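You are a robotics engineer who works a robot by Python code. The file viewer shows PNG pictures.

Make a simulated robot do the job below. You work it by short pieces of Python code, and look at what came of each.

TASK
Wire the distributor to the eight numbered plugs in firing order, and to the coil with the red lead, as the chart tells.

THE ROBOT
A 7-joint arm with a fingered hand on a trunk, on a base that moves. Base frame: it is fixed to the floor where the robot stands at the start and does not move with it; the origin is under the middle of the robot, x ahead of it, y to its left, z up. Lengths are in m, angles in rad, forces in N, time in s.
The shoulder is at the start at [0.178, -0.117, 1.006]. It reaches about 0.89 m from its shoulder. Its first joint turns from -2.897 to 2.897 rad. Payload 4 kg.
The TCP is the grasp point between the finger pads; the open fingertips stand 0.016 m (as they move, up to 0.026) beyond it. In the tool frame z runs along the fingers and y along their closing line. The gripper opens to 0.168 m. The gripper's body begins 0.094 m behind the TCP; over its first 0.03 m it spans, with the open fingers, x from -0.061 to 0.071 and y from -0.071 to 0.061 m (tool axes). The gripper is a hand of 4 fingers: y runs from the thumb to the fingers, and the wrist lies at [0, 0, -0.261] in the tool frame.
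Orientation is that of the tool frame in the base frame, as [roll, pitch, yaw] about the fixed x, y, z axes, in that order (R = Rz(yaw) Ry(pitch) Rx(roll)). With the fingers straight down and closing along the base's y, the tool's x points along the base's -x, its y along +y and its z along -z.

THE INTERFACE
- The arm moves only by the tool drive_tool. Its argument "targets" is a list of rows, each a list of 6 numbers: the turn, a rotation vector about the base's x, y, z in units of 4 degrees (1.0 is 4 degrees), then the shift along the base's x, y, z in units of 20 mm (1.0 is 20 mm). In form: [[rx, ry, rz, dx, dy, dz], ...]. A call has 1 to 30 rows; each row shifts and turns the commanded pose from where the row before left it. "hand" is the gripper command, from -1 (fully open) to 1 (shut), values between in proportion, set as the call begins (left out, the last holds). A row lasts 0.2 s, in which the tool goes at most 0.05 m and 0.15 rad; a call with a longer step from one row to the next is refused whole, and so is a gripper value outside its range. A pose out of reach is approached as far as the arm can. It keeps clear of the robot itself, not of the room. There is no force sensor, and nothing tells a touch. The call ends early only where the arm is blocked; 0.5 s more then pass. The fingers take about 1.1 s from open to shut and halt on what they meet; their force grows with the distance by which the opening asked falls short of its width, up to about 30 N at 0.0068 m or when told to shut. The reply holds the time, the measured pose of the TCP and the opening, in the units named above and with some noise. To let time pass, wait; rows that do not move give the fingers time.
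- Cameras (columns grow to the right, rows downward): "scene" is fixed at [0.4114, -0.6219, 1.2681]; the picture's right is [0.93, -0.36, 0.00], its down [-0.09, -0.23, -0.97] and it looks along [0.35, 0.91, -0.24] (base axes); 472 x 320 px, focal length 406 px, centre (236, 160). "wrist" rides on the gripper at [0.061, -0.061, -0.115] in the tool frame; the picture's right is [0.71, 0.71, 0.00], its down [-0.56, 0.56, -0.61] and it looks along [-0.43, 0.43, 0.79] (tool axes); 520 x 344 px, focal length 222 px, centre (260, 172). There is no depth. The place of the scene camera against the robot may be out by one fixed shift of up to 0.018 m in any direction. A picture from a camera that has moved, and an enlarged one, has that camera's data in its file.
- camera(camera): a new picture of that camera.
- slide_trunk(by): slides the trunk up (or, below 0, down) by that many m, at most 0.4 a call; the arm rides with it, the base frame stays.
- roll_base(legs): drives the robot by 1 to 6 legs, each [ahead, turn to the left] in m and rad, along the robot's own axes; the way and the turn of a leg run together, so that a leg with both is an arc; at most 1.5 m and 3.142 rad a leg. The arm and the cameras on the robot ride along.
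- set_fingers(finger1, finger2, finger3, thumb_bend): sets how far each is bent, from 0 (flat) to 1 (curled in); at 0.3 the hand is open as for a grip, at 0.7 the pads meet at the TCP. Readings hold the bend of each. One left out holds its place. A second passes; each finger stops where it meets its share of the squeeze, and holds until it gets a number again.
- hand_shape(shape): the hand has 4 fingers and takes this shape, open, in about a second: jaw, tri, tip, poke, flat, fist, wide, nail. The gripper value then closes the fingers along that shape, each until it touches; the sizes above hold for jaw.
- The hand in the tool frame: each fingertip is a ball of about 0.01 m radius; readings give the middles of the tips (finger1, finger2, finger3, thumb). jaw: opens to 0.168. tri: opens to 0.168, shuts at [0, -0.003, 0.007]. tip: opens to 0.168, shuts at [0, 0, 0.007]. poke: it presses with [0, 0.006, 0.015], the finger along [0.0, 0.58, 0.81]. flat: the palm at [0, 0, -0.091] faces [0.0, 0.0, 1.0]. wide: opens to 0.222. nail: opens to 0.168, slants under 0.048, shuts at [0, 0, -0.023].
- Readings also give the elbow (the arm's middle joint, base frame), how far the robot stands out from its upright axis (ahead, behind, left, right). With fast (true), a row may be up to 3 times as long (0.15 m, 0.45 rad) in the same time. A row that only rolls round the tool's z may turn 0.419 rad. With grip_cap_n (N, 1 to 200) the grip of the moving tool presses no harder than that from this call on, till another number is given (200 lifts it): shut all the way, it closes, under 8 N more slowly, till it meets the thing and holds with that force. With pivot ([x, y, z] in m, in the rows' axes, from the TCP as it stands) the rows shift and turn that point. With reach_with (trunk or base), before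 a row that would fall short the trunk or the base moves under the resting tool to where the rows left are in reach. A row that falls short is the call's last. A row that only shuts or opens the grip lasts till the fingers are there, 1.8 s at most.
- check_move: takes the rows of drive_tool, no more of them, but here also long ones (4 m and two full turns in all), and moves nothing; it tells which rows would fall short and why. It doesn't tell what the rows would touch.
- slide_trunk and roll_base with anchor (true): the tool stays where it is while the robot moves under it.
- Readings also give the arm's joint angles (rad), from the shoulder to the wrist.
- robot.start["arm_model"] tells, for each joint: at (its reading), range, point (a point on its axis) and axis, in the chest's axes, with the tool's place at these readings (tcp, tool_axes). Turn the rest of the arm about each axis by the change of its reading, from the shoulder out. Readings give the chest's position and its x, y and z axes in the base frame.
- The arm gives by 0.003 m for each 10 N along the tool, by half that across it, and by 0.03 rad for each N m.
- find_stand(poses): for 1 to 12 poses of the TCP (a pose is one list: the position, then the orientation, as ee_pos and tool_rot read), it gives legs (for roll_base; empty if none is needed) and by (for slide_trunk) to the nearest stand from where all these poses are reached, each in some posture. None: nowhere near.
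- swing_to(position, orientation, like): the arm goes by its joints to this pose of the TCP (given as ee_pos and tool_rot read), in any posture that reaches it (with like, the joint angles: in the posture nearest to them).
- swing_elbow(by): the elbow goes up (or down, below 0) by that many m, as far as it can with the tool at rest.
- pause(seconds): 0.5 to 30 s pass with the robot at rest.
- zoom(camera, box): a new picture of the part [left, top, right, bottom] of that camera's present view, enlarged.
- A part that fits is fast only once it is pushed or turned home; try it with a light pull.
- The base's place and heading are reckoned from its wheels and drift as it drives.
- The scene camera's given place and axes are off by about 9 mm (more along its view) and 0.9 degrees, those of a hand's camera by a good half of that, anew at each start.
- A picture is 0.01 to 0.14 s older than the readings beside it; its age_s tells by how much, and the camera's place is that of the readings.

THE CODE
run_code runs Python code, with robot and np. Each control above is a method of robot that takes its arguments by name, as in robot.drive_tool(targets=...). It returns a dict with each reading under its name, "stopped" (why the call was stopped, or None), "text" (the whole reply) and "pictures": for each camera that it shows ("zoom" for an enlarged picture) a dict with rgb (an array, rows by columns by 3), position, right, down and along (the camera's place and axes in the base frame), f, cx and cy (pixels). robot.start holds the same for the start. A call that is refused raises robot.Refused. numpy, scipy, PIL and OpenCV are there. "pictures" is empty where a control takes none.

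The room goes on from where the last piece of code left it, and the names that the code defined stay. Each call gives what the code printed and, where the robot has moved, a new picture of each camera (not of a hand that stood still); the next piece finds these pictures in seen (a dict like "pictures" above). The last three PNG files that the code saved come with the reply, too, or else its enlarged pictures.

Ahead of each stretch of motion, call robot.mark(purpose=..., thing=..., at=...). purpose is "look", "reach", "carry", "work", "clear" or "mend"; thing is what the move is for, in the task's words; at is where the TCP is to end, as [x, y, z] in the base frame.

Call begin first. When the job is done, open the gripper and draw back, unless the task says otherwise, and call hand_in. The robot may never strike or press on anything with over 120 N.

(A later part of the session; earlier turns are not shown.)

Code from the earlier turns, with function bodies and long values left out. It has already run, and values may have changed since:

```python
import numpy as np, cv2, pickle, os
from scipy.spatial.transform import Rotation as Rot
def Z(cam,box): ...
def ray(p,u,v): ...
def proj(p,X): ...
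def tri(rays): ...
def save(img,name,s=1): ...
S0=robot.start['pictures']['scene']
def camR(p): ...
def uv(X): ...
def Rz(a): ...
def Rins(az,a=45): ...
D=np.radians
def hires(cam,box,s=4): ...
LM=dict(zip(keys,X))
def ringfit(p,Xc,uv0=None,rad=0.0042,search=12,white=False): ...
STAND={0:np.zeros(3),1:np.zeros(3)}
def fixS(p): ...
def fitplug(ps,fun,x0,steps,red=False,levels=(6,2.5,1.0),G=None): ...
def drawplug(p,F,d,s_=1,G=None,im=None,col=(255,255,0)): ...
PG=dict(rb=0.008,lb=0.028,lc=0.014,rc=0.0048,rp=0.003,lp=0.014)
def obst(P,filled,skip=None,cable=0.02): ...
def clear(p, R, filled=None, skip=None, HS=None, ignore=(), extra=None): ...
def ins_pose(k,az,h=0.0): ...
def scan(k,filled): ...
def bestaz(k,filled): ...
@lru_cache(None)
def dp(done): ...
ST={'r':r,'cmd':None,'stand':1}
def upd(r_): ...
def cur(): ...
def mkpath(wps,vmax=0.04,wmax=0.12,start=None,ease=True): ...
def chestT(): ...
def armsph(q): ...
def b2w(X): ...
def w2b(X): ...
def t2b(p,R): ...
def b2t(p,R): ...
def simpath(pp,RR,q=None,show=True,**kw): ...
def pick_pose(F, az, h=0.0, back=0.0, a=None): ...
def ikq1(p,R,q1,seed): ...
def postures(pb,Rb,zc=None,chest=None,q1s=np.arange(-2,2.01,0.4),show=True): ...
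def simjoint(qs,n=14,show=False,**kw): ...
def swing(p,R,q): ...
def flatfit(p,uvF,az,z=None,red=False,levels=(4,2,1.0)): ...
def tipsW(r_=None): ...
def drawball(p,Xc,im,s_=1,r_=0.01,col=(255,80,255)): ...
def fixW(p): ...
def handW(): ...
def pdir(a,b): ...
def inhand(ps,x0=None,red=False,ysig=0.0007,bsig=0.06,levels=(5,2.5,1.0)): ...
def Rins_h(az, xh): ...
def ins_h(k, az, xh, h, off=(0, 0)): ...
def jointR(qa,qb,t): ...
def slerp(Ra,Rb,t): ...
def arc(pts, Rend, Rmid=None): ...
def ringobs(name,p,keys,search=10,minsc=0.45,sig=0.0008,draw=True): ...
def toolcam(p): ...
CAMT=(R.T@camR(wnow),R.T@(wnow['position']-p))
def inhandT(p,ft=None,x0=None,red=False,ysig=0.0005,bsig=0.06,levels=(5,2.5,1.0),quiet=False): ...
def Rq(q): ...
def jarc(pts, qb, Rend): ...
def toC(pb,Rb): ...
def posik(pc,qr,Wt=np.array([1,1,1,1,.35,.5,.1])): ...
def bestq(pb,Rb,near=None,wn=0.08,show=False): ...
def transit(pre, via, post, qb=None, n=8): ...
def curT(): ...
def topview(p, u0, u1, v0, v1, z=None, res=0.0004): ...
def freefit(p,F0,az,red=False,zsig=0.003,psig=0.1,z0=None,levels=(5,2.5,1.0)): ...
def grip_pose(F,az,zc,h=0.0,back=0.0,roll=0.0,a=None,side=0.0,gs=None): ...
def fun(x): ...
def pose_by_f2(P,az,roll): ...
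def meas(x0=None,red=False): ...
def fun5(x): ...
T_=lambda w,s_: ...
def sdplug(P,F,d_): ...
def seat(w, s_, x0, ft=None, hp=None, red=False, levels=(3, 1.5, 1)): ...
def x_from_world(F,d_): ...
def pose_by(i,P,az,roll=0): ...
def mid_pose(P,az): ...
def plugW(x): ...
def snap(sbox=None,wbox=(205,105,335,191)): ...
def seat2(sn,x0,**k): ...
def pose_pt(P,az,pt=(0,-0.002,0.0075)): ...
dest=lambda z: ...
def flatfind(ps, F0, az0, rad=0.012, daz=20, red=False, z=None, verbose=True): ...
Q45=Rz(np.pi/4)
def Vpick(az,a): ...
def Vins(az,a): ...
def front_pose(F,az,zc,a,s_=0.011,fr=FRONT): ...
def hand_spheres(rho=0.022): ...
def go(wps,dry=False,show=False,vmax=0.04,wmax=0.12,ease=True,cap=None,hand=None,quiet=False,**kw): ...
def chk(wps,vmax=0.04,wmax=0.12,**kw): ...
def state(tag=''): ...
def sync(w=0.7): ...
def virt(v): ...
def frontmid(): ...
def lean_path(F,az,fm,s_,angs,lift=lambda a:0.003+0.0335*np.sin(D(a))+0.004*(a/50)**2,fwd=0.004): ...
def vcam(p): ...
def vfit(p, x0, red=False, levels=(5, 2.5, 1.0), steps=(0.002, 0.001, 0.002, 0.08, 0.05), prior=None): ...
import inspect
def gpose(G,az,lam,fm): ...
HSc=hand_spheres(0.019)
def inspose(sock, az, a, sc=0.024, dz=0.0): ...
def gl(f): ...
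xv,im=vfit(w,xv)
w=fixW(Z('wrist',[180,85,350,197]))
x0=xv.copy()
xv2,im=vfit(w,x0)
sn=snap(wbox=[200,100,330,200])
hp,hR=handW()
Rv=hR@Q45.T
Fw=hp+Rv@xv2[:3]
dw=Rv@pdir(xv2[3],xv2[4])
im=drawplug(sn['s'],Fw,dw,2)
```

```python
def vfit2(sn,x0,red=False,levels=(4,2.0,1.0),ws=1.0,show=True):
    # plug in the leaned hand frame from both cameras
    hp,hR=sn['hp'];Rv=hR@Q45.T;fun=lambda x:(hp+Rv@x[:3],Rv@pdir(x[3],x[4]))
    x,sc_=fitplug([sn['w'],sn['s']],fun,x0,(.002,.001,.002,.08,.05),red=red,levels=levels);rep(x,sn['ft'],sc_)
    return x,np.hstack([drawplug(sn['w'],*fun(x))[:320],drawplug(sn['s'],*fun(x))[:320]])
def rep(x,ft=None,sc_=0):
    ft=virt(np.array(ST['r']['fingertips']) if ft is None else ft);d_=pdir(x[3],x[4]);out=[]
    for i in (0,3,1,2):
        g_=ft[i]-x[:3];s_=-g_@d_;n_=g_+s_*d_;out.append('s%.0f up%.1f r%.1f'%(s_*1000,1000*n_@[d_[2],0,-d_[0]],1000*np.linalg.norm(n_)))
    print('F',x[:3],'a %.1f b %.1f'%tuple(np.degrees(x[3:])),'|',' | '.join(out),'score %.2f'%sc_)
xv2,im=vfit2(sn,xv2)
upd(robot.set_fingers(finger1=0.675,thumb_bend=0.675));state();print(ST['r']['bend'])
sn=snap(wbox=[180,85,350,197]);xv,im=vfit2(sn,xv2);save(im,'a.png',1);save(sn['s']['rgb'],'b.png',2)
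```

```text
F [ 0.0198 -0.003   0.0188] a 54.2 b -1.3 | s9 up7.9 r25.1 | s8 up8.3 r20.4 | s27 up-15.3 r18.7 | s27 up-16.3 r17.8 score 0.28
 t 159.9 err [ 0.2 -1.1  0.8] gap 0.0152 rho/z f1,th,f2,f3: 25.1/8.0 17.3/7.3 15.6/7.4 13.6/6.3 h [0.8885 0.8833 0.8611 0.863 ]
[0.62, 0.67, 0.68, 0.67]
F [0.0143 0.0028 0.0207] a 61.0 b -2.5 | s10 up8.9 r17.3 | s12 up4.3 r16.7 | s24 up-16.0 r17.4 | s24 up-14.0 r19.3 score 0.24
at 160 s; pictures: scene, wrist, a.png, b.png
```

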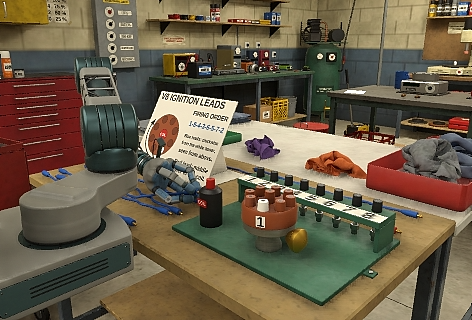

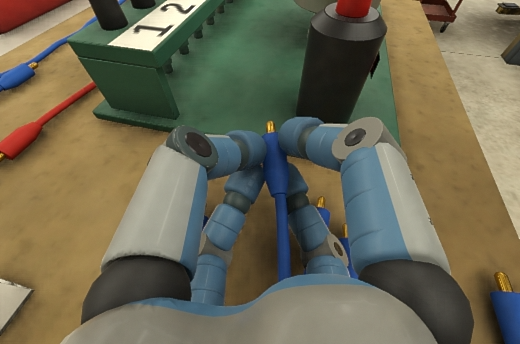

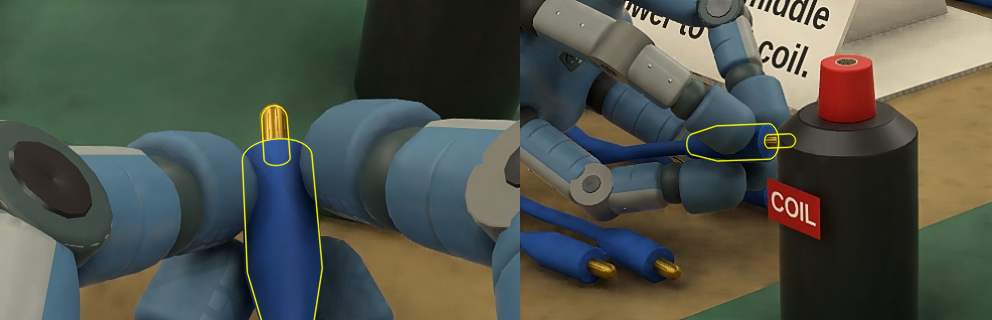

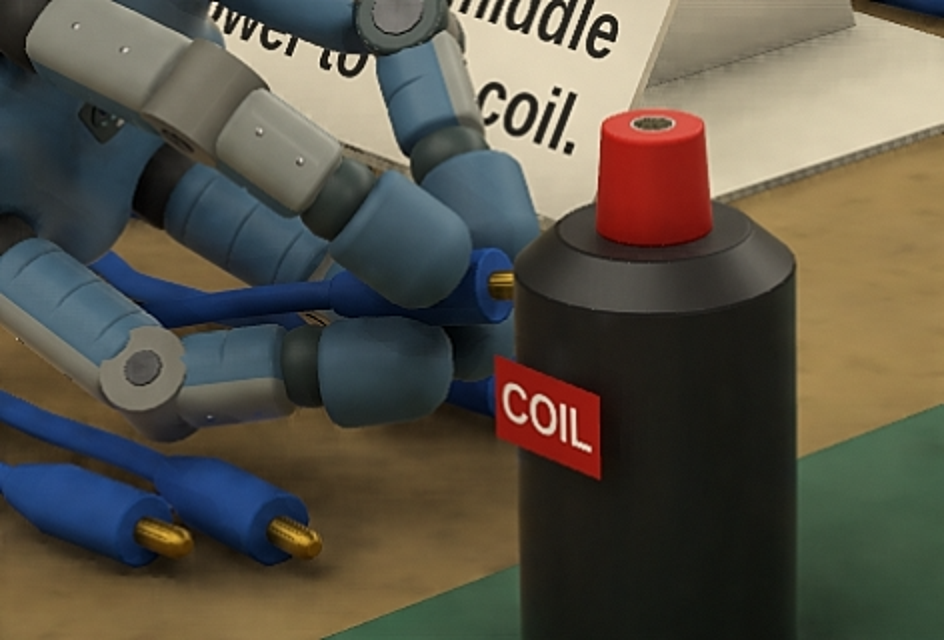

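```python
x0=xv.copy();x0[3]=D(70);x0[0]-=0.003
xv,im=vfit2(sn,x0,levels=(2.5,1.5,1.0))
upd(robot.drive_tool(targets=[[0,0,0,0,0,0]],hand=1,grip_cap_n=14));state();print(ST['r']['bend'],ST['r']['shape'])
sn=snap(wbox=[180,85,350,197]);xv,im=vfit2(sn,xv);save(im,'a.png',1);save(sn['s']['rgb'],'b.png',2);save(sn['w']['rgb'],'c.png',2)
```

```text
F [0.0143 0.0028 0.0208] a 61.0 b -2.5 | s10 up8.9 r17.3 | s12 up4.3 r16.7 | s24 up-15.9 r17.4 | s24 up-14.0 r19.3 score 0.24
 t 164.1 err [ 0.3 -1.2  0.8] gap 0.0105 rho/z f1,th,f2,f3: 23.0/7.3 14.7/5.6 14.9/7.6 10.4/7.3 h [0.8875 0.8831 0.8616 0.8652]
[0.63, 0.67, 0.7, 0.67] jaw
F [0.01   0.0032 0.0197] a 76.0 b -6.3 | s12 up8.9 r14.9 | s12 up4.4 r15.1 | s17 up-17.2 r18.0 | s15 up-13.6 r18.5 score 0.25
at 164 s; pictures: scene, wrist, a.png, b.png, c.png
```

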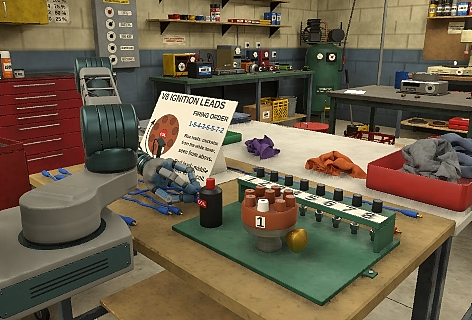

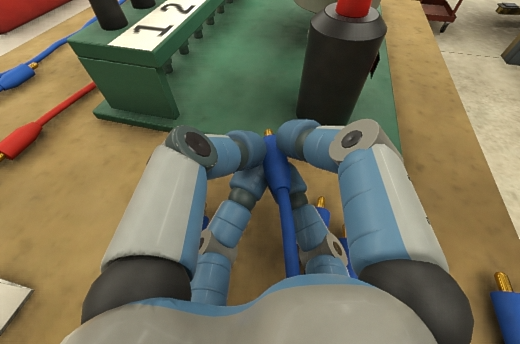

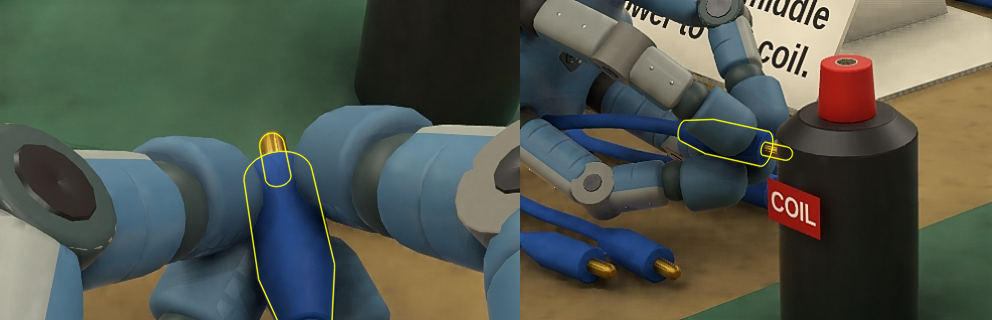

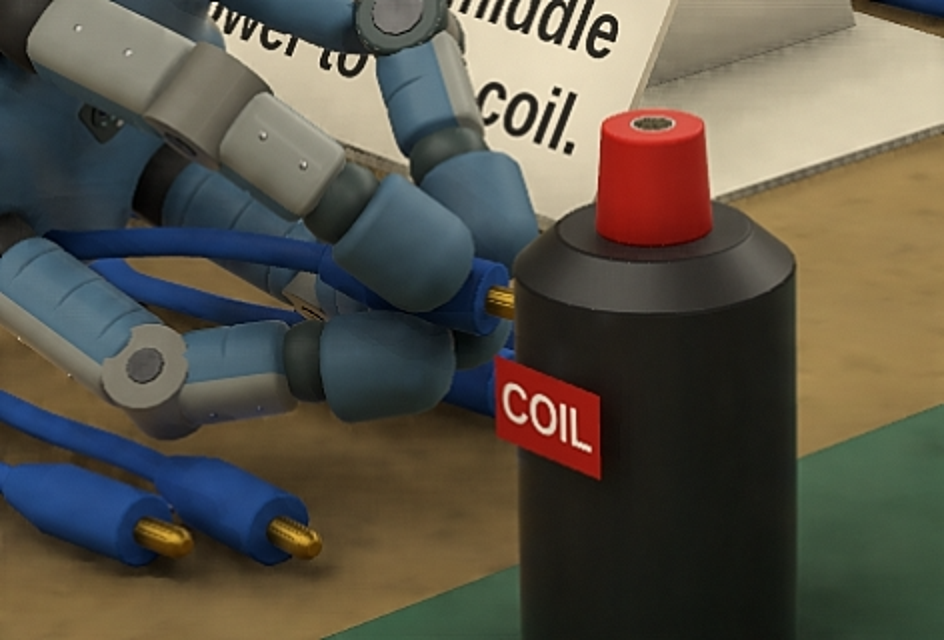

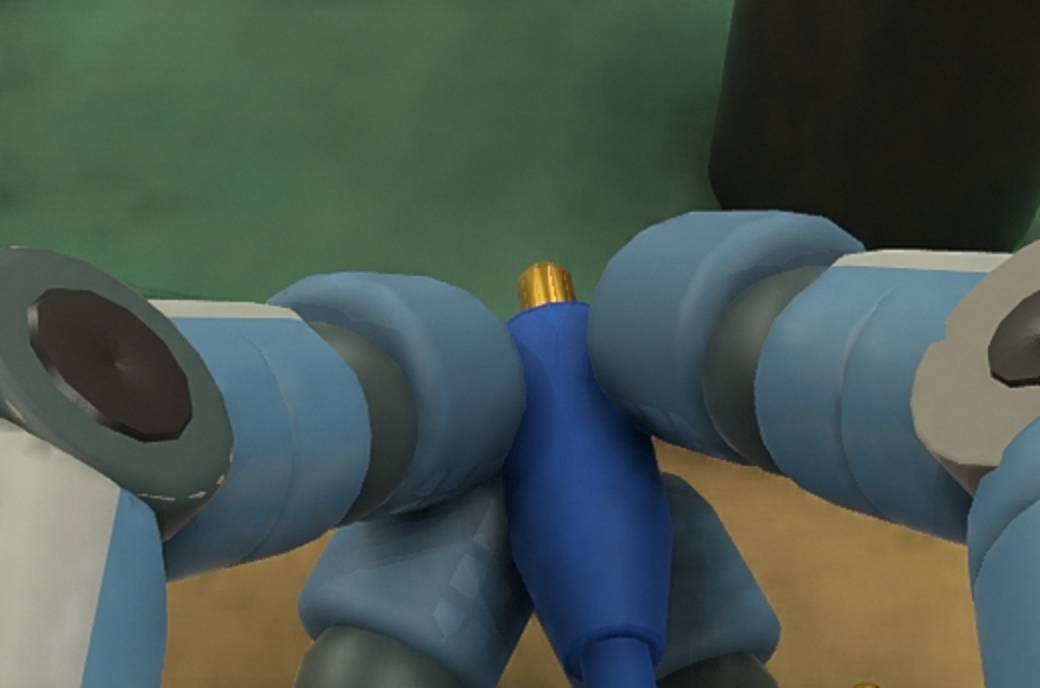

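```python
def rot2(a,b):
    v=np.cross(a,b);s=np.linalg.norm(v);return np.eye(3) if s<1e-9 else Rot.from_rotvec(v/s*np.arctan2(s,a@b)).as_matrix()
DOWN=np.array([0,0,-1.])
def ipose(F,az,x,d=DOWN):
    # table-frame hand pose that puts the held plug's face at F, pointing along d
    Rv=Rins(D(az),np.degrees(x[3]));Rv=rot2(Rv@pdir(x[3],x[4]),np.array(d))@Rv;return np.array(F)-Rv@x[:3],Rv@Q45
def SK(k,dz=0): return uv(LM[k])+[0,0,dz]
sn=snap(wbox=[180,85,350,197]);xv,im=vfit2(sn,xv,levels=(2.5,1.5,1.0));save(im,'a.png',1)
for az in (60,75,90,105):
    p_,R_=ipose(SK('T6',0.035),az,xv);print(az,clear(*ipose(SK('T6'),az,xv),HS=HSc,ignore=('T6',)));q_=bestq(*t2b(p_,R_));print(np.round(q_,2))
```

```text
F [0.0095 0.0029 0.0194] a 78.0 b -8.1 | s12 up8.9 r14.9 | s11 up4.4 r15.1 | s17 up-17.3 r18.2 | s14 up-13.7 r18.6 score 0.23
60 (0.0062, 'T5', 'f3')
[ 0.6   0.27  0.14  1.83 -0.66  1.32 -2.04]
75 (0.0047, 'T5', 'f3')
[ 0.6   0.21  0.17  1.79 -0.6   1.38 -2.3 ]
90 (0.0047, 'T5', 'f3')
[ 0.8  -0.14  0.19  1.75 -0.54  1.41 -2.47]
105 (0.0047, 'T5', 'f3')
[ 1.2  -0.72  0.36  1.52 -0.7   1.47 -2.38]
at 165 s; pictures: a.png
```

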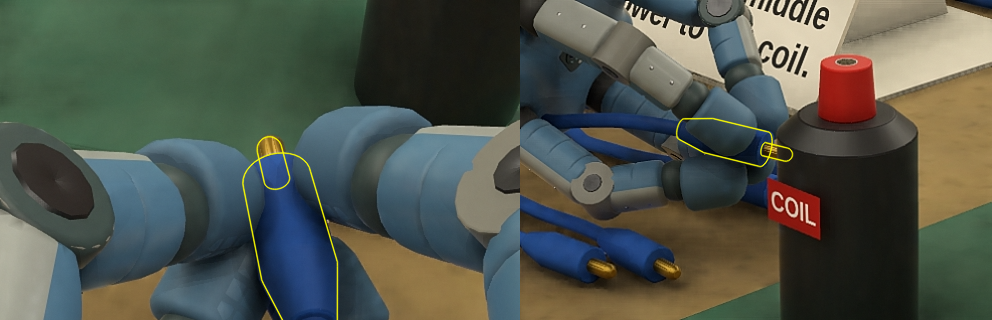

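```python
pA,RA=curT();pB,RB=ipose(SK('T6',0.04),90,xv)
mid=lambda t,pos:(np.array(pos),slerp(RA,RB,t))
W1=[mid(0.12,[0.782,0.088,0.93]),mid(0.35,[0.78,0.04,1.01])]
W2=[mid(0.62,[0.778,-0.08,1.05]),mid(0.9,[0.777,-0.2,1.05]),(pB,RB)]
wb=[t2b(*w)+(0.03,) for w in W1+W2]
go(wb,dry=True,show=True,wmax=0.1);chk(wb,wmax=0.1)
```

```text
0 [-0.45 -0.76  1.04  2.02  1.18  0.92 -2.09] 0.0 (0.0133, 'table', 'f2')
4 [-0.33 -0.77  0.39  2.23  1.2   1.01 -2.34] 0.0001 (0.0706, 'coilb', 'f1')
8 [-0.08 -0.72 -0.13  2.25  1.23  1.13 -2.78] 0.0 (0.063, 'coil', 'f2')
12 [ 0.4  -0.52 -0.25  2.11  0.72  1.29 -2.98] 0.0001 (0.0774, 'T3', 'th')
16 [ 0.63  0.04  0.09  1.81 -0.41  1.44 -2.61] 0.0001 (0.0505, 'T6', 'th')
17 [ 0.63  0.1   0.17  1.76 -0.5   1.43 -2.57] 0.0 (0.0396, 'T6', 'th')
n 17 ikerr 0.0002 worst (0.0133, 'table', 'f2', 0) q [ 0.63  0.1   0.17  1.76 -0.5   1.43 -2.57]
n 17 ikerr 0.0002 worst (0.0133, 'table', 'f2', 0) q [ 0.63  0.1   0.17  1.76 -0.5   1.43 -2.57]
every row is in reach
at 165 s; pictures: scene, wrist
```

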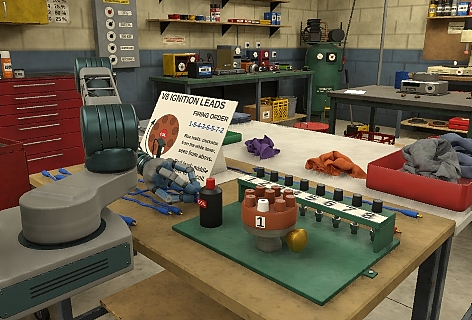

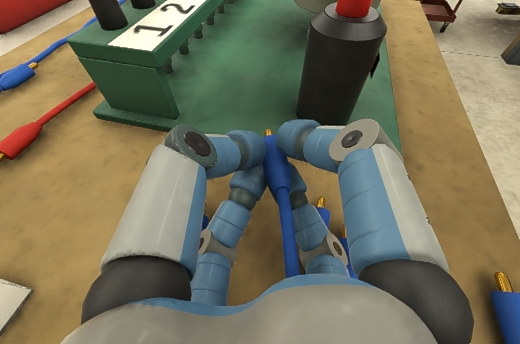

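```python
pB,RB=ipose(SK('T6',0.04),72,xv)
mid=lambda t,pos,yw=0:(np.array(pos),Rz(D(yw))@slerp(RA,RB,t))
W1=[mid(0.12,[0.782,0.088,0.93]),mid(0.35,[0.78,0.04,1.01],-5)]
W2=[mid(0.62,[0.778,-0.08,1.05],-8),mid(0.9,[0.777,-0.2,1.05],-3),(pB,RB)]
wb=[t2b(*w)+(0.025,) for w in W1+W2]
go(wb,dry=True,show=True,wmax=0.1)
if chk(wb,wmax=0.1):
    robot.mark(purpose='carry',thing='blue lead to the distributor',at=[float(v) for v in wb[-1][0]])
    go(wb[:2],wmax=0.1);state()
    sn=snap(wbox=[180,85,350,197]);xv,im=vfit2(sn,xv);save(im,'a.png',1);save(hires('scene',[20,100,300,250],4)['rgb'],'b.png',1)
```

```text
0 [-0.45 -0.76  1.04  2.02  1.18  0.92 -2.09] 0.0 (0.0133, 'table', 'f2')
4 [-0.35 -0.75  0.52  2.17  1.21  1.02 -2.25] 0.0 (0.0693, 'coilb', 'f1')
8 [-0.18 -0.68  0.08  2.18  1.28  1.14 -2.52] 0.0 (0.0656, 'coil', 'f2')
12 [ 0.14 -0.56 -0.19  2.13  1.1   1.24 -2.71] 0.0 (0.0796, 'coil', 'f2')
16 [ 0.54 -0.24 -0.2   2.03  0.15  1.37 -2.48] 0.0001 (0.0699, 'C', 'th')
20 [ 0.66  0.14  0.17  1.78 -0.67  1.38 -2.17] 0.0 (0.0396, 'T6', 'th')
n 20 ikerr 0.0001 worst (0.0133, 'table', 'f2', 0) q [ 0.66  0.14  0.17  1.78 -0.67  1.38 -2.17]
n 20 ikerr 0.0001 worst (0.0133, 'table', 'f2', 0) q [ 0.66  0.14  0.17  1.78 -0.67  1.38 -2.17]
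every row is in reach
t 166.6 at [0.7805 0.0387 1.0106] err [ 0.5 -1.3  0.6] q [-0.24 -0.68  0.17  2.17  1.28  1.12 -2.48]
 t 166.6 err [ 0.5 -1.3  0.6] gap 0.0123 rho/z f1,th,f2,f3: 23.0/7.3 12.9/5.7 13.3/6.8 7.6/5.9 h [1.0153 1.0132 0.9988 1.0031]
F [0.009  0.0027 0.0189] a 79.2 b -8.2 | s12 up9.1 r15.2 | s11 up2.6 r13.7 | s16 up-15.5 r16.3 | s14 up-11.4 r15.5 score 0.21
at 171 s; pictures: scene, wrist, a.png, b.png
```

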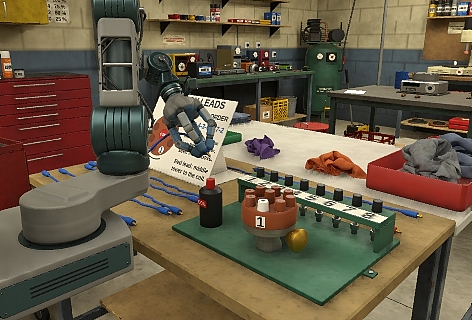

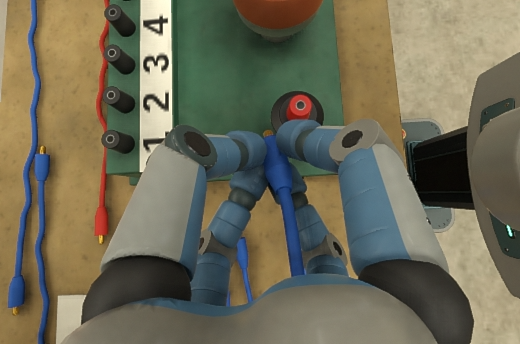

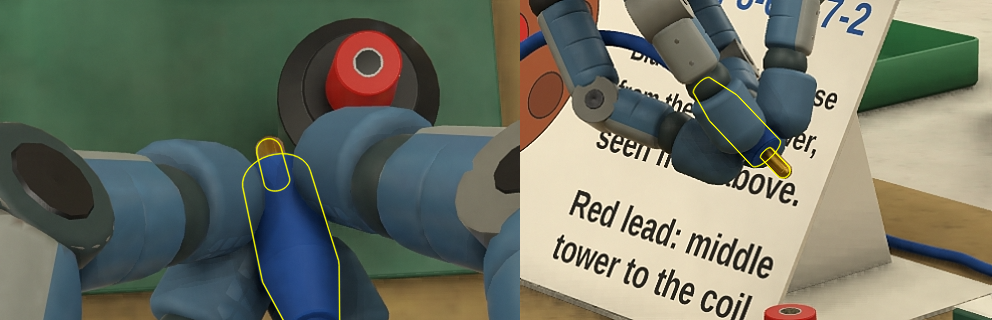

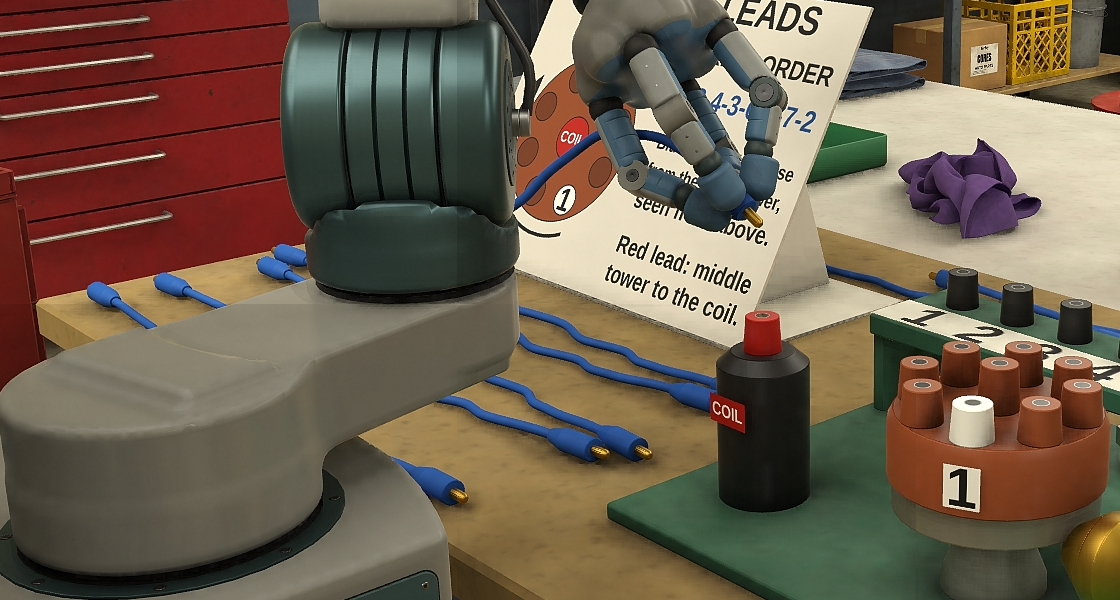

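```python
go(wb[2:],wmax=0.1);state()
sn=snap(wbox=[180,70,350,182]);xv,im=vfit2(sn,xv);save(im,'a.png',1)
def plugT(x,sn=None):
    hp,hR=sn['hp'] if sn else handW();Rv=hR@Q45.T;return uv(hp+Rv@x[:3]),uv(Rv@pdir(x[3],x[4]))
F_,d_=plugT(xv,sn);print('face-socket',np.round((F_-SK('T6'))*1000,1),'d',d_)
save(hires('scene',[130,100,400,280],4)['rgb'],'b.png',1)
```

```text
t 177.0 at [ 0.7876 -0.2464  1.0203] err [3.3 1.2 0.4] q [ 0.68  0.11  0.18  1.77 -0.68  1.38 -2.15]
 t 177.0 err [3.3 1.2 0.4] gap 0.0123 rho/z f1,th,f2,f3: 23.0/7.3 12.9/5.7 12.9/6.9 6.7/4.7 h [1.0123 1.0116 1.0168 1.016 ]
F [0.0095 0.004  0.0225] a 80.1 b -10.1 | s16 up9.0 r13.4 | s14 up2.5 r16.0 | s19 up-15.7 r16.0 | s18 up-10.8 r16.4 score 0.12
face-socket [ 2.   2.3 37.6] d [ 0.0416  0.0237 -0.9989]
at 179 s; pictures: scene, wrist, a.png, b.png
```

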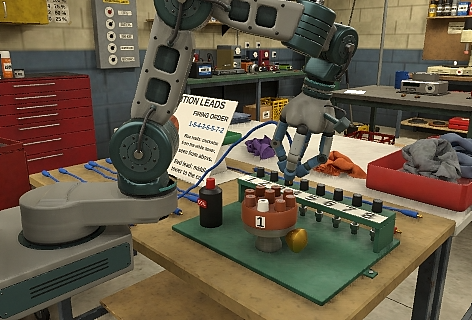

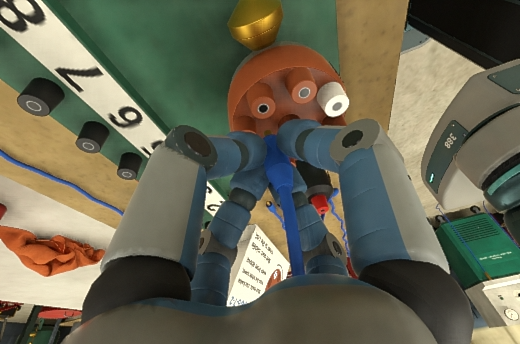

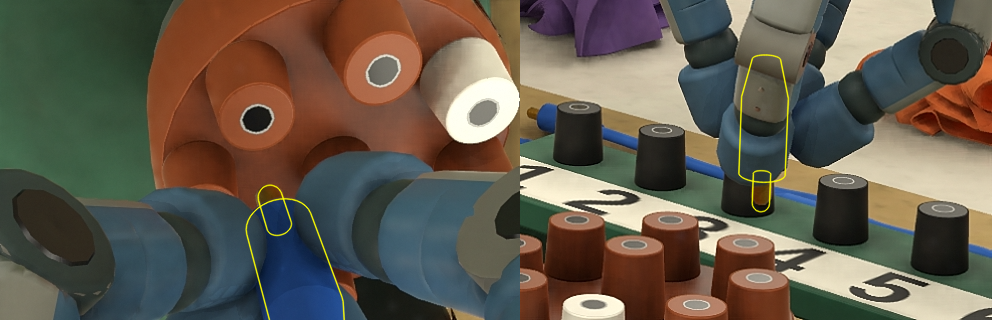

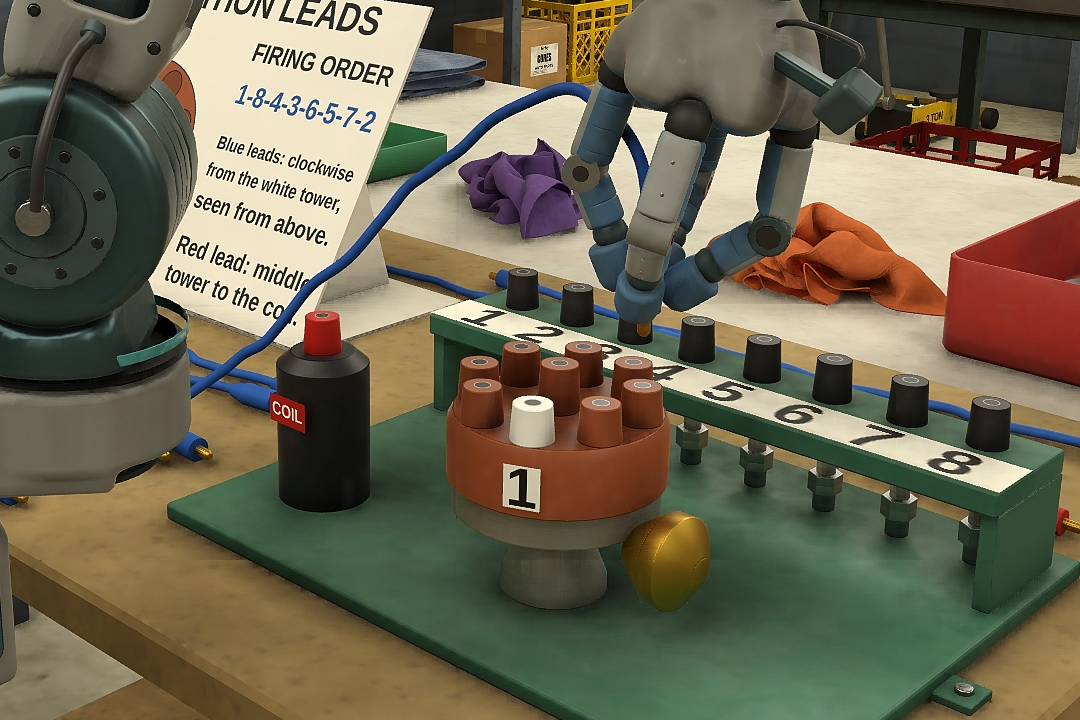

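```python
def hp_of(praw):
    Rt=camR(praw)@CAMT[0].T;pt_=np.array(praw['position'])-Rt@CAMT[1];return pt_,Rt
def snap2(wbox=(205,85,335,171),sw=78,n=3):
    ps=[Z('wrist',wbox) for i in range(n)];hs=[hp_of(p) for p in ps]
    pb=np.mean([h[0] for h in hs],0);Rb=Rot.from_matrix(np.array([h[1] for h in hs])).mean().as_matrix()
    p=dict(ps[-1]);p['rgb']=np.mean([q['rgb'] for q in ps],0).astype(np.uint8);Rc=Rb@CAMT[0];p['position']=pb+Rb@CAMT[1];p['right'],p['down'],p['along']=Rc.T
    hp=(b2w(pb),Rz(STAND[ST['stand']][2])@Rb);u,v=proj(fixS(S0),hp[0]+hp[1]@[0.003,0,0.03]);sh=sw*320/472
    sb=[np.clip(u-sw/2,0,472-sw),np.clip(v-sh/2,0,320-sh)];sb+=[sb[0]+sw,sb[1]+sh];ss=[Z('scene',sb) for i in range(n)];s=dict(ss[-1]);s['rgb']=np.mean([q['rgb'] for q in ss],0).astype(np.uint8)
    if n>1: print('pose spread mm',np.round(np.std([h[0] for h in hs],0)*1000,2),'vs cmd',np.round(uv(pb-ST['cmd'][0])*1000,1) if ST['cmd'] else None)
    return dict(w=fixW(p),s=fixS(s),hp=hp,hb=(pb,Rb),ft=np.array(ST['r']['fingertips']))
def drawsock(p,k,im,s_=1,col=(0,255,0)):
    t=np.linspace(0,2*np.pi,40)
    for r_ in (0.004,): cv2.polylines(im,[((proj(p,LM[k]+r_*np.c_[np.cos(t),np.sin(t),0*t])*s_-0.5)*16).astype(np.int32)],True,col,1,cv2.LINE_AA,4)
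    return im
def gam(im,g=0.7): return (255*(im/255.)**g).astype(np.uint8)
def showins(sn,x,k=None,s_=2,names=('a.png','b.png')):
    hp,hR=sn['hp'];Rv=hR@Q45.T;F,d=hp+Rv@x[:3],Rv@pdir(x[3],x[4])
    for nm,c in zip(names,'ws'):
        im=drawplug(sn[c],F,d,s_,im=gam(cv2.resize(sn[c]['rgb'],None,fx=s_,fy=s_,interpolation=cv2.INTER_CUBIC)))
        if k: drawsock(sn[c],k,im,s_)
        save(im,nm,1)
sn=snap2();xprev=np.array([0.009,0.0027,0.0189,D(79.2),D(-8.2)]);showins(sn,xprev,'T6');print(PG)
F_,d_=plugT(xprev,sn);print('face-socket',np.round((F_-SK('T6'))*1000,1),'d',d_)
```

```text
pose spread mm [0. 0. 0.] vs cmd [ 2.1 -0.6  0. ]
{'rb': 0.008, 'lb': 0.028, 'lc': 0.014, 'rc': 0.0048, 'rp': 0.003, 'lp': 0.014}
face-socket [ 2.4 -0.3 40.6] d [ 0.0046  0.0185 -0.9998]
at 179 s; pictures: a.png, b.png
```

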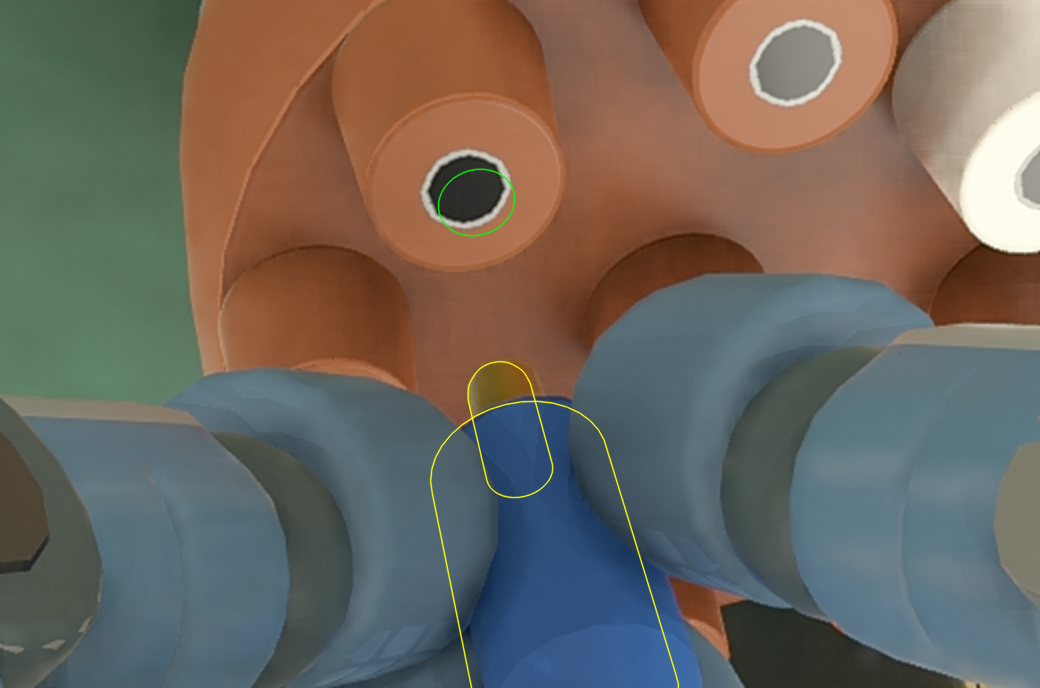

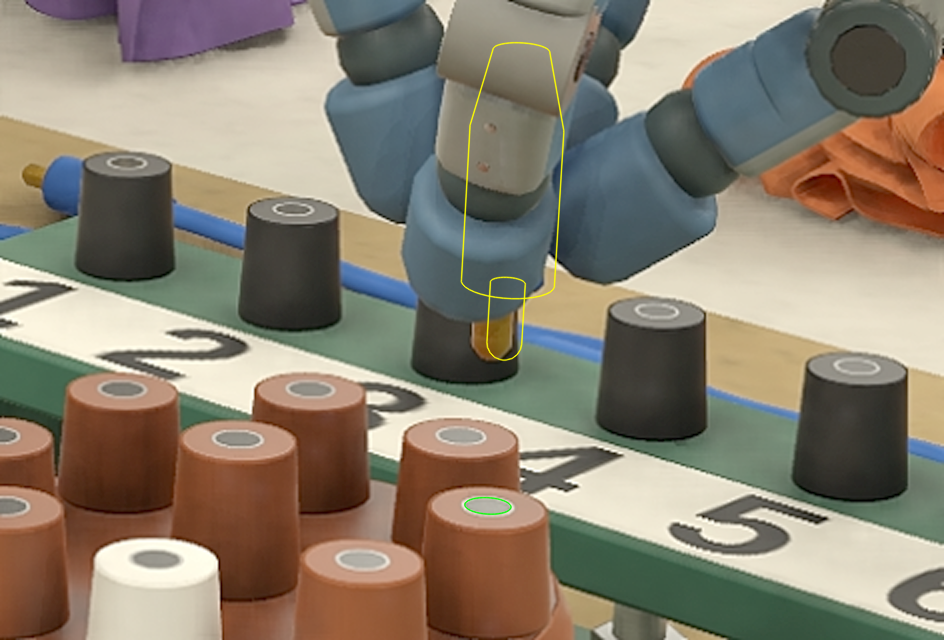

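```python
def shiftcam(p,X,px):
    # shift the camera so that X is seen at px
    q=dict(p);r_=ray(p,*px) if len(inspect.signature(ray).parameters)==3 else ray(p,px);r_=r_[1] if isinstance(r_,tuple) else r_;r_=r_/np.linalg.norm(r_)
    e=X-p['position'];q['position']=p['position']+(e-(e@r_)*r_);return q
```

```text
at 179 s; pictures: none, as the robot has not moved
```

```python
def tie(sn,k,verbose=True):
    out={}
    for c in 'ws':
        p=sn[c];dz=(LM[k]-p['position'])@p['along'];c_,sc_,kk=ringfit(p,LM[k],search=min(40,(0.005 if c=='w' else 0.0015)*p['f']/dz),white=(k=='T0'),rad=0.0042 if k!='T0' else 0.0045)
        ok=sc_>0.3 and 0.85<kk<1.15
        out[c]=shiftcam(p,LM[k],c_) if ok else p
        if verbose: print(c,'ring',np.round(c_,1),'sc %.2f k %.2f'%(sc_,kk),'shift',np.round(uv(out[c]['position']-p['position'])*1000,1))
    return out
tt=tie(sn,'T6')
X_,res=tri([ray(tt['w'],504/2,395/2),ray(tt['s'],493/2,343/2)])
print('ball centre - socket',np.round(uv(X_-LM['T6'])*1000,1),np.round(res,4))
```

```text
w ring [233.1  94.9] sc 0.98 k 1.03 shift [-0.6  1.3  0.9]
s ring [243.9 253.1] sc 0.59 k 1.02 shift [0.  0.  0.1]
ball centre - socket [ 1.7  2.  29.5] [0.0003 0.0003]
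at 179 s; pictures: none, as the robot has not moved
```

```python
def mv(d,v=0.008,R=None,**kw):
    p_,R_=curT();return go([t2b(p_+np.array(d),R_ if R is None else R)+(v,)],**kw)
robot.mark(purpose='work',thing='blue lead plug into its tower',at=[float(v) for v in t2b(*ipose(SK('T6'),72,xprev))[0]])
mv([-0.0017,-0.002,-0.0225]);state()
sn=snap2(n=1);showins(sn,xprev,'T6');tt=tie(sn,'T6')
```

```text
t 179.8 at [ 0.7846 -0.2514  0.9986] err [ 2.1 -1.8  1.2] q [ 0.71  0.05  0.18  1.83 -0.53  1.31 -2.27]
 t 179.8 err [ 2.1 -1.8  1.2] gap 0.0123 rho/z f1,th,f2,f3: 23.0/7.3 12.9/5.7 12.9/6.9 6.7/4.7 h [0.9906 0.9899 0.9951 0.9943]
w ring [247.7 170.4] sc 0.77 k 1.02 shift [-0.4  0.9  0.7]
s ring [245.8 192.3] sc 0.49 k 1.00 shift [0. 0. 0.]
at 180 s; pictures: scene, wrist, a.png, b.png
```

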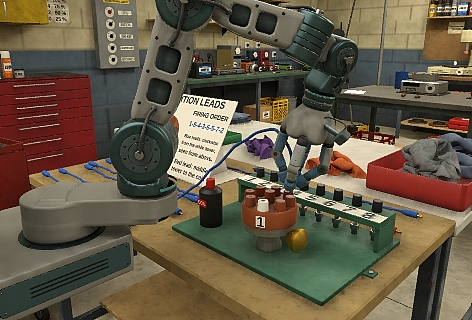

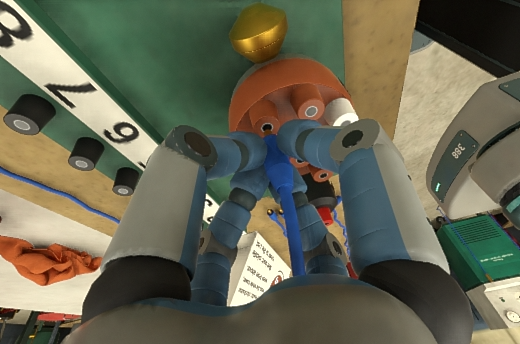

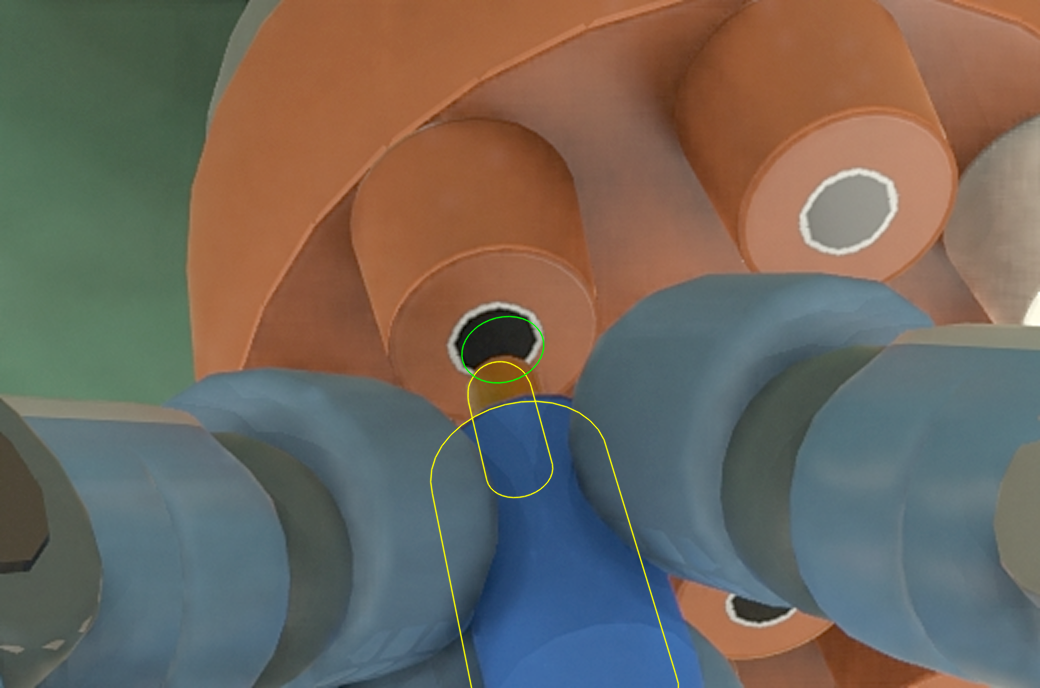

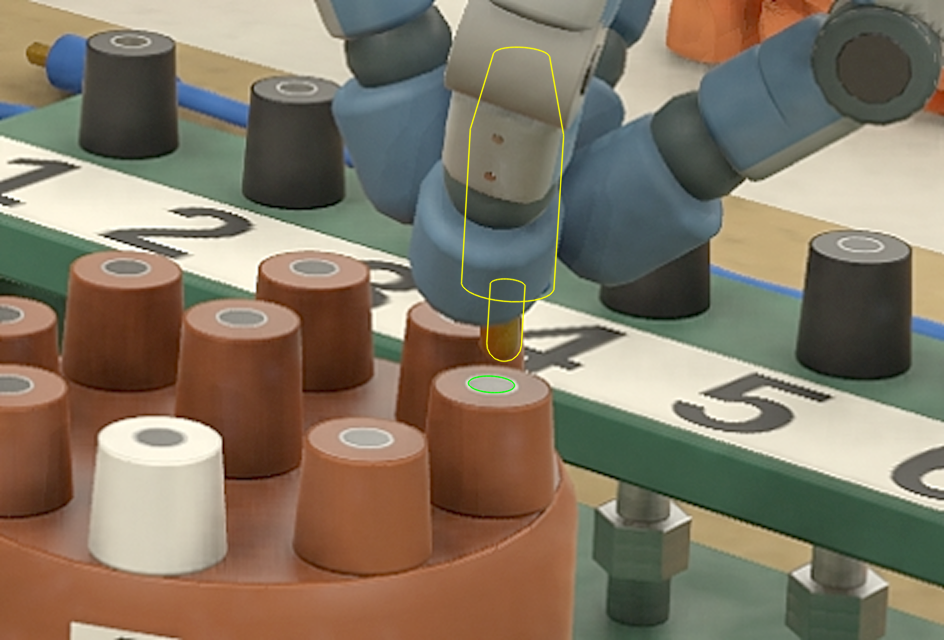

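```python
X_,res=tri([ray(tt['w'],506/2,391/2),ray(tt['s'],501/2,342/2)]);e=uv(X_-LM['T6'])
print('ball centre - socket',np.round(e*1000,1),np.round(res,4))
p_,R_=curT()
go([t2b(p_+[-e[0],-e[1],-0.002],R_)+(0.003,),t2b(p_+[-e[0],-e[1],-0.0135],R_)+(0.005,)]);state()
sn=snap2(n=1);showins(sn,xprev,'T6')
```

```text
ball centre - socket [ 0.2 -1.3  8.5] [0.0003 0.0003]
t 184.7 at [ 0.7832 -0.2495  0.9865] err [ 0.9 -1.2  2.6] q [ 0.72  0.02  0.19  1.87 -0.46  1.27 -2.32]
 t 184.7 err [ 0.9 -1.2  2.6] gap 0.0126 rho/z f1,th,f2,f3: 23.0/7.3 12.0/3.9 12.5/5.9 6.7/4.7 h [0.9785 0.9798 0.9839 0.9822]
at 185 s; pictures: scene, wrist, a.png, b.png
```

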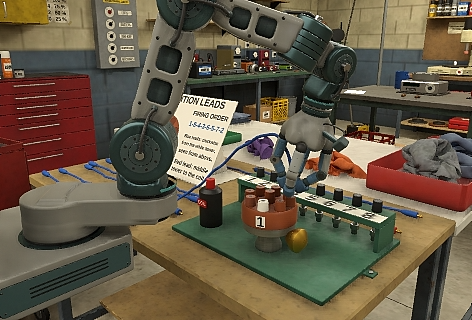

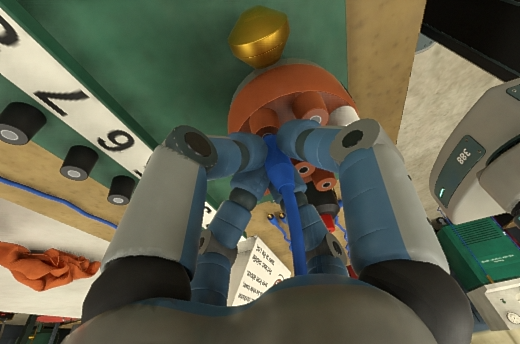

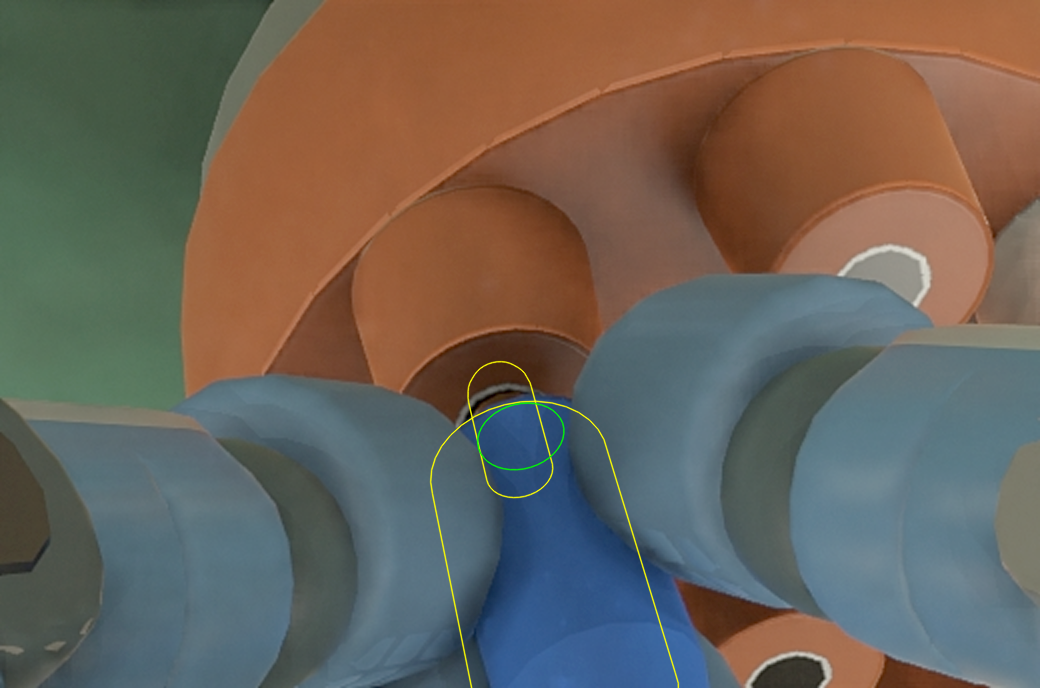

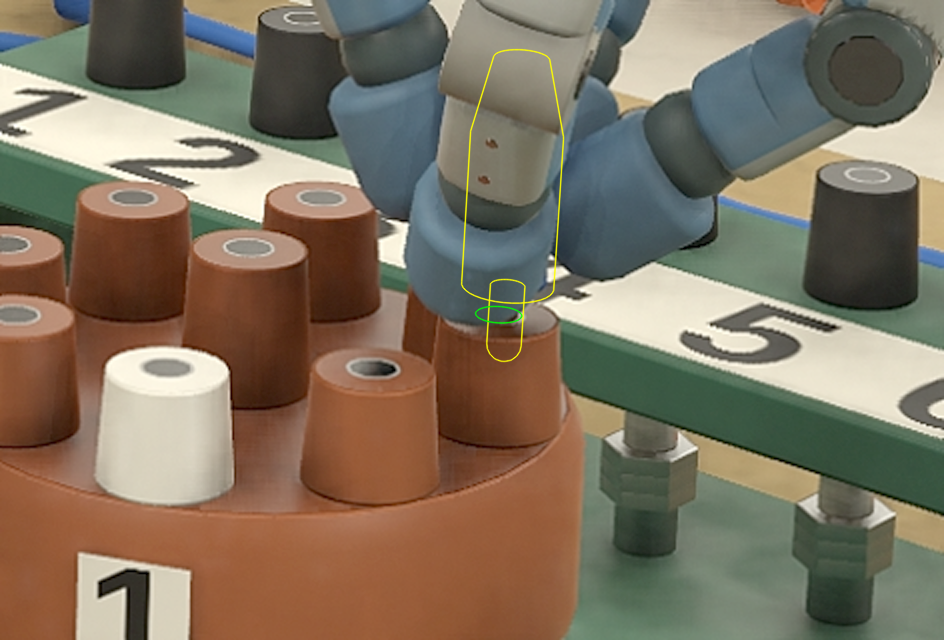

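```python
mv([0,0,-0.0095],v=0.004);state()
sn=snap2(n=1);showins(sn,xprev,'T6');F_,d_=plugT(xprev,sn);print('face-socket if no slip',np.round((F_-SK('T6'))*1000,1))
```

```text
t 186.1 at [ 0.7836 -0.2486  0.98  ] err [ 1.2 -0.2  5.6] q [ 0.72  0.    0.19  1.89 -0.43  1.25 -2.35]
 t 186.1 err [ 1.2 -0.2  5.6] gap 0.0127 rho/z f1,th,f2,f3: 23.0/7.3 12.0/3.9 12.5/5.9 5.6/5.2 h [0.972  0.9733 0.9773 0.9751]
face-socket if no slip [ 1.7 -1.   0.1]
at 186 s; pictures: scene, wrist, a.png, b.png
```

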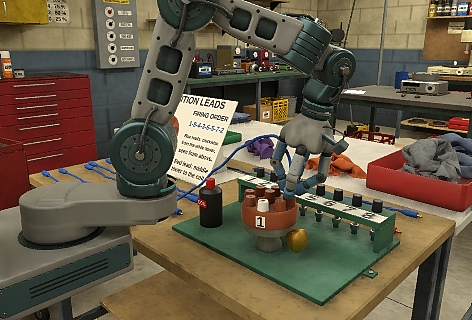

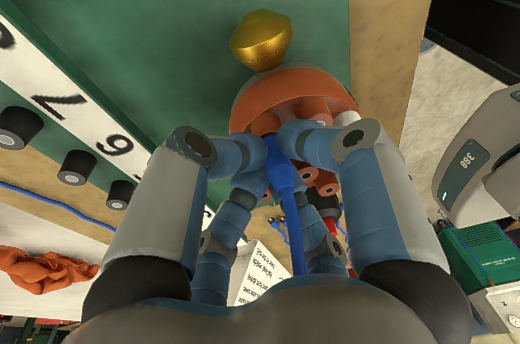

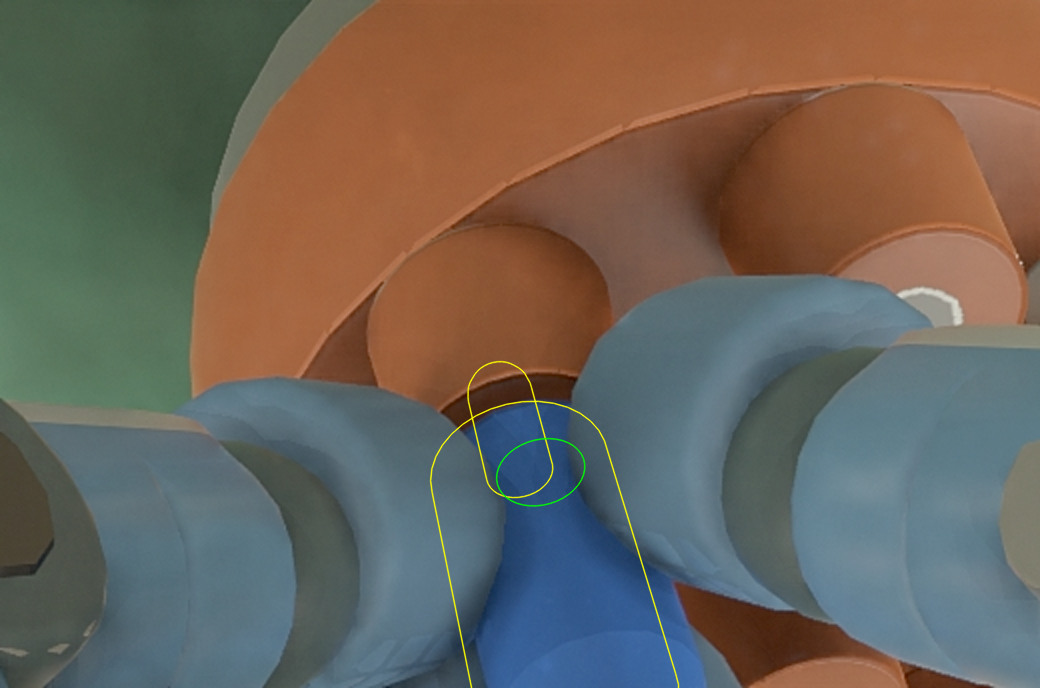

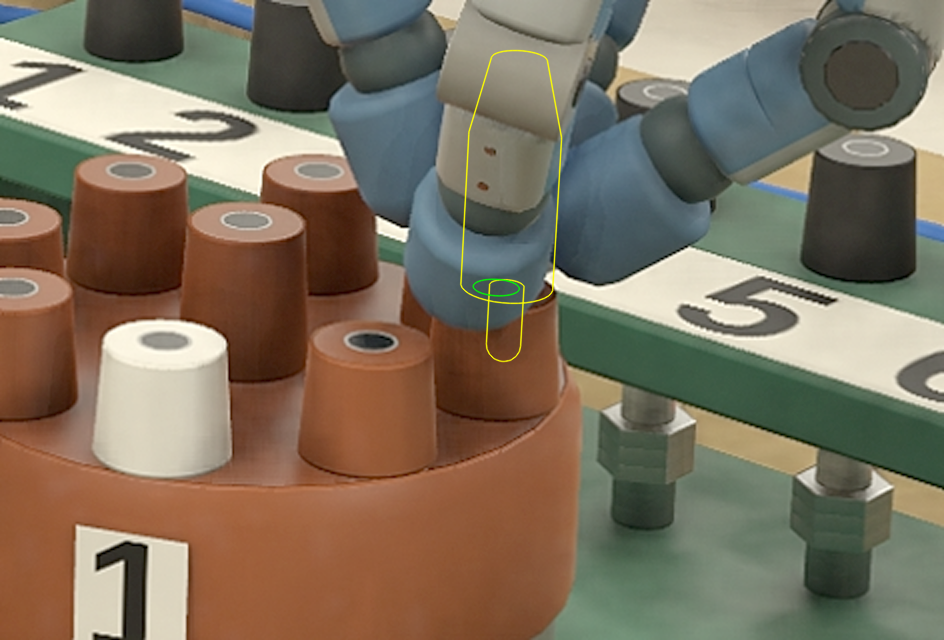

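```python
mv([0,0,-0.0025],v=0.003);state()
sn=snap2(n=1);showins(sn,xprev,'T6');F_,d_=plugT(xprev,sn);print('face-socket if no slip',np.round((F_-SK('T6'))*1000,1))
```

```text
t 186.6 at [ 0.7847 -0.2492  0.9786] err [ 2.3 -0.8  6.7] q [ 0.72  0.    0.2   1.89 -0.42  1.24 -2.35]
 t 186.6 err [ 2.3 -0.8  6.7] gap 0.0127 rho/z f1,th,f2,f3: 23.0/7.3 12.0/3.9 12.5/5.9 5.6/5.2 h [0.9706 0.9719 0.9759 0.9737]
face-socket if no slip [ 1.2  0.1 -2.4]
at 187 s; pictures: scene, wrist, a.png, b.png
```

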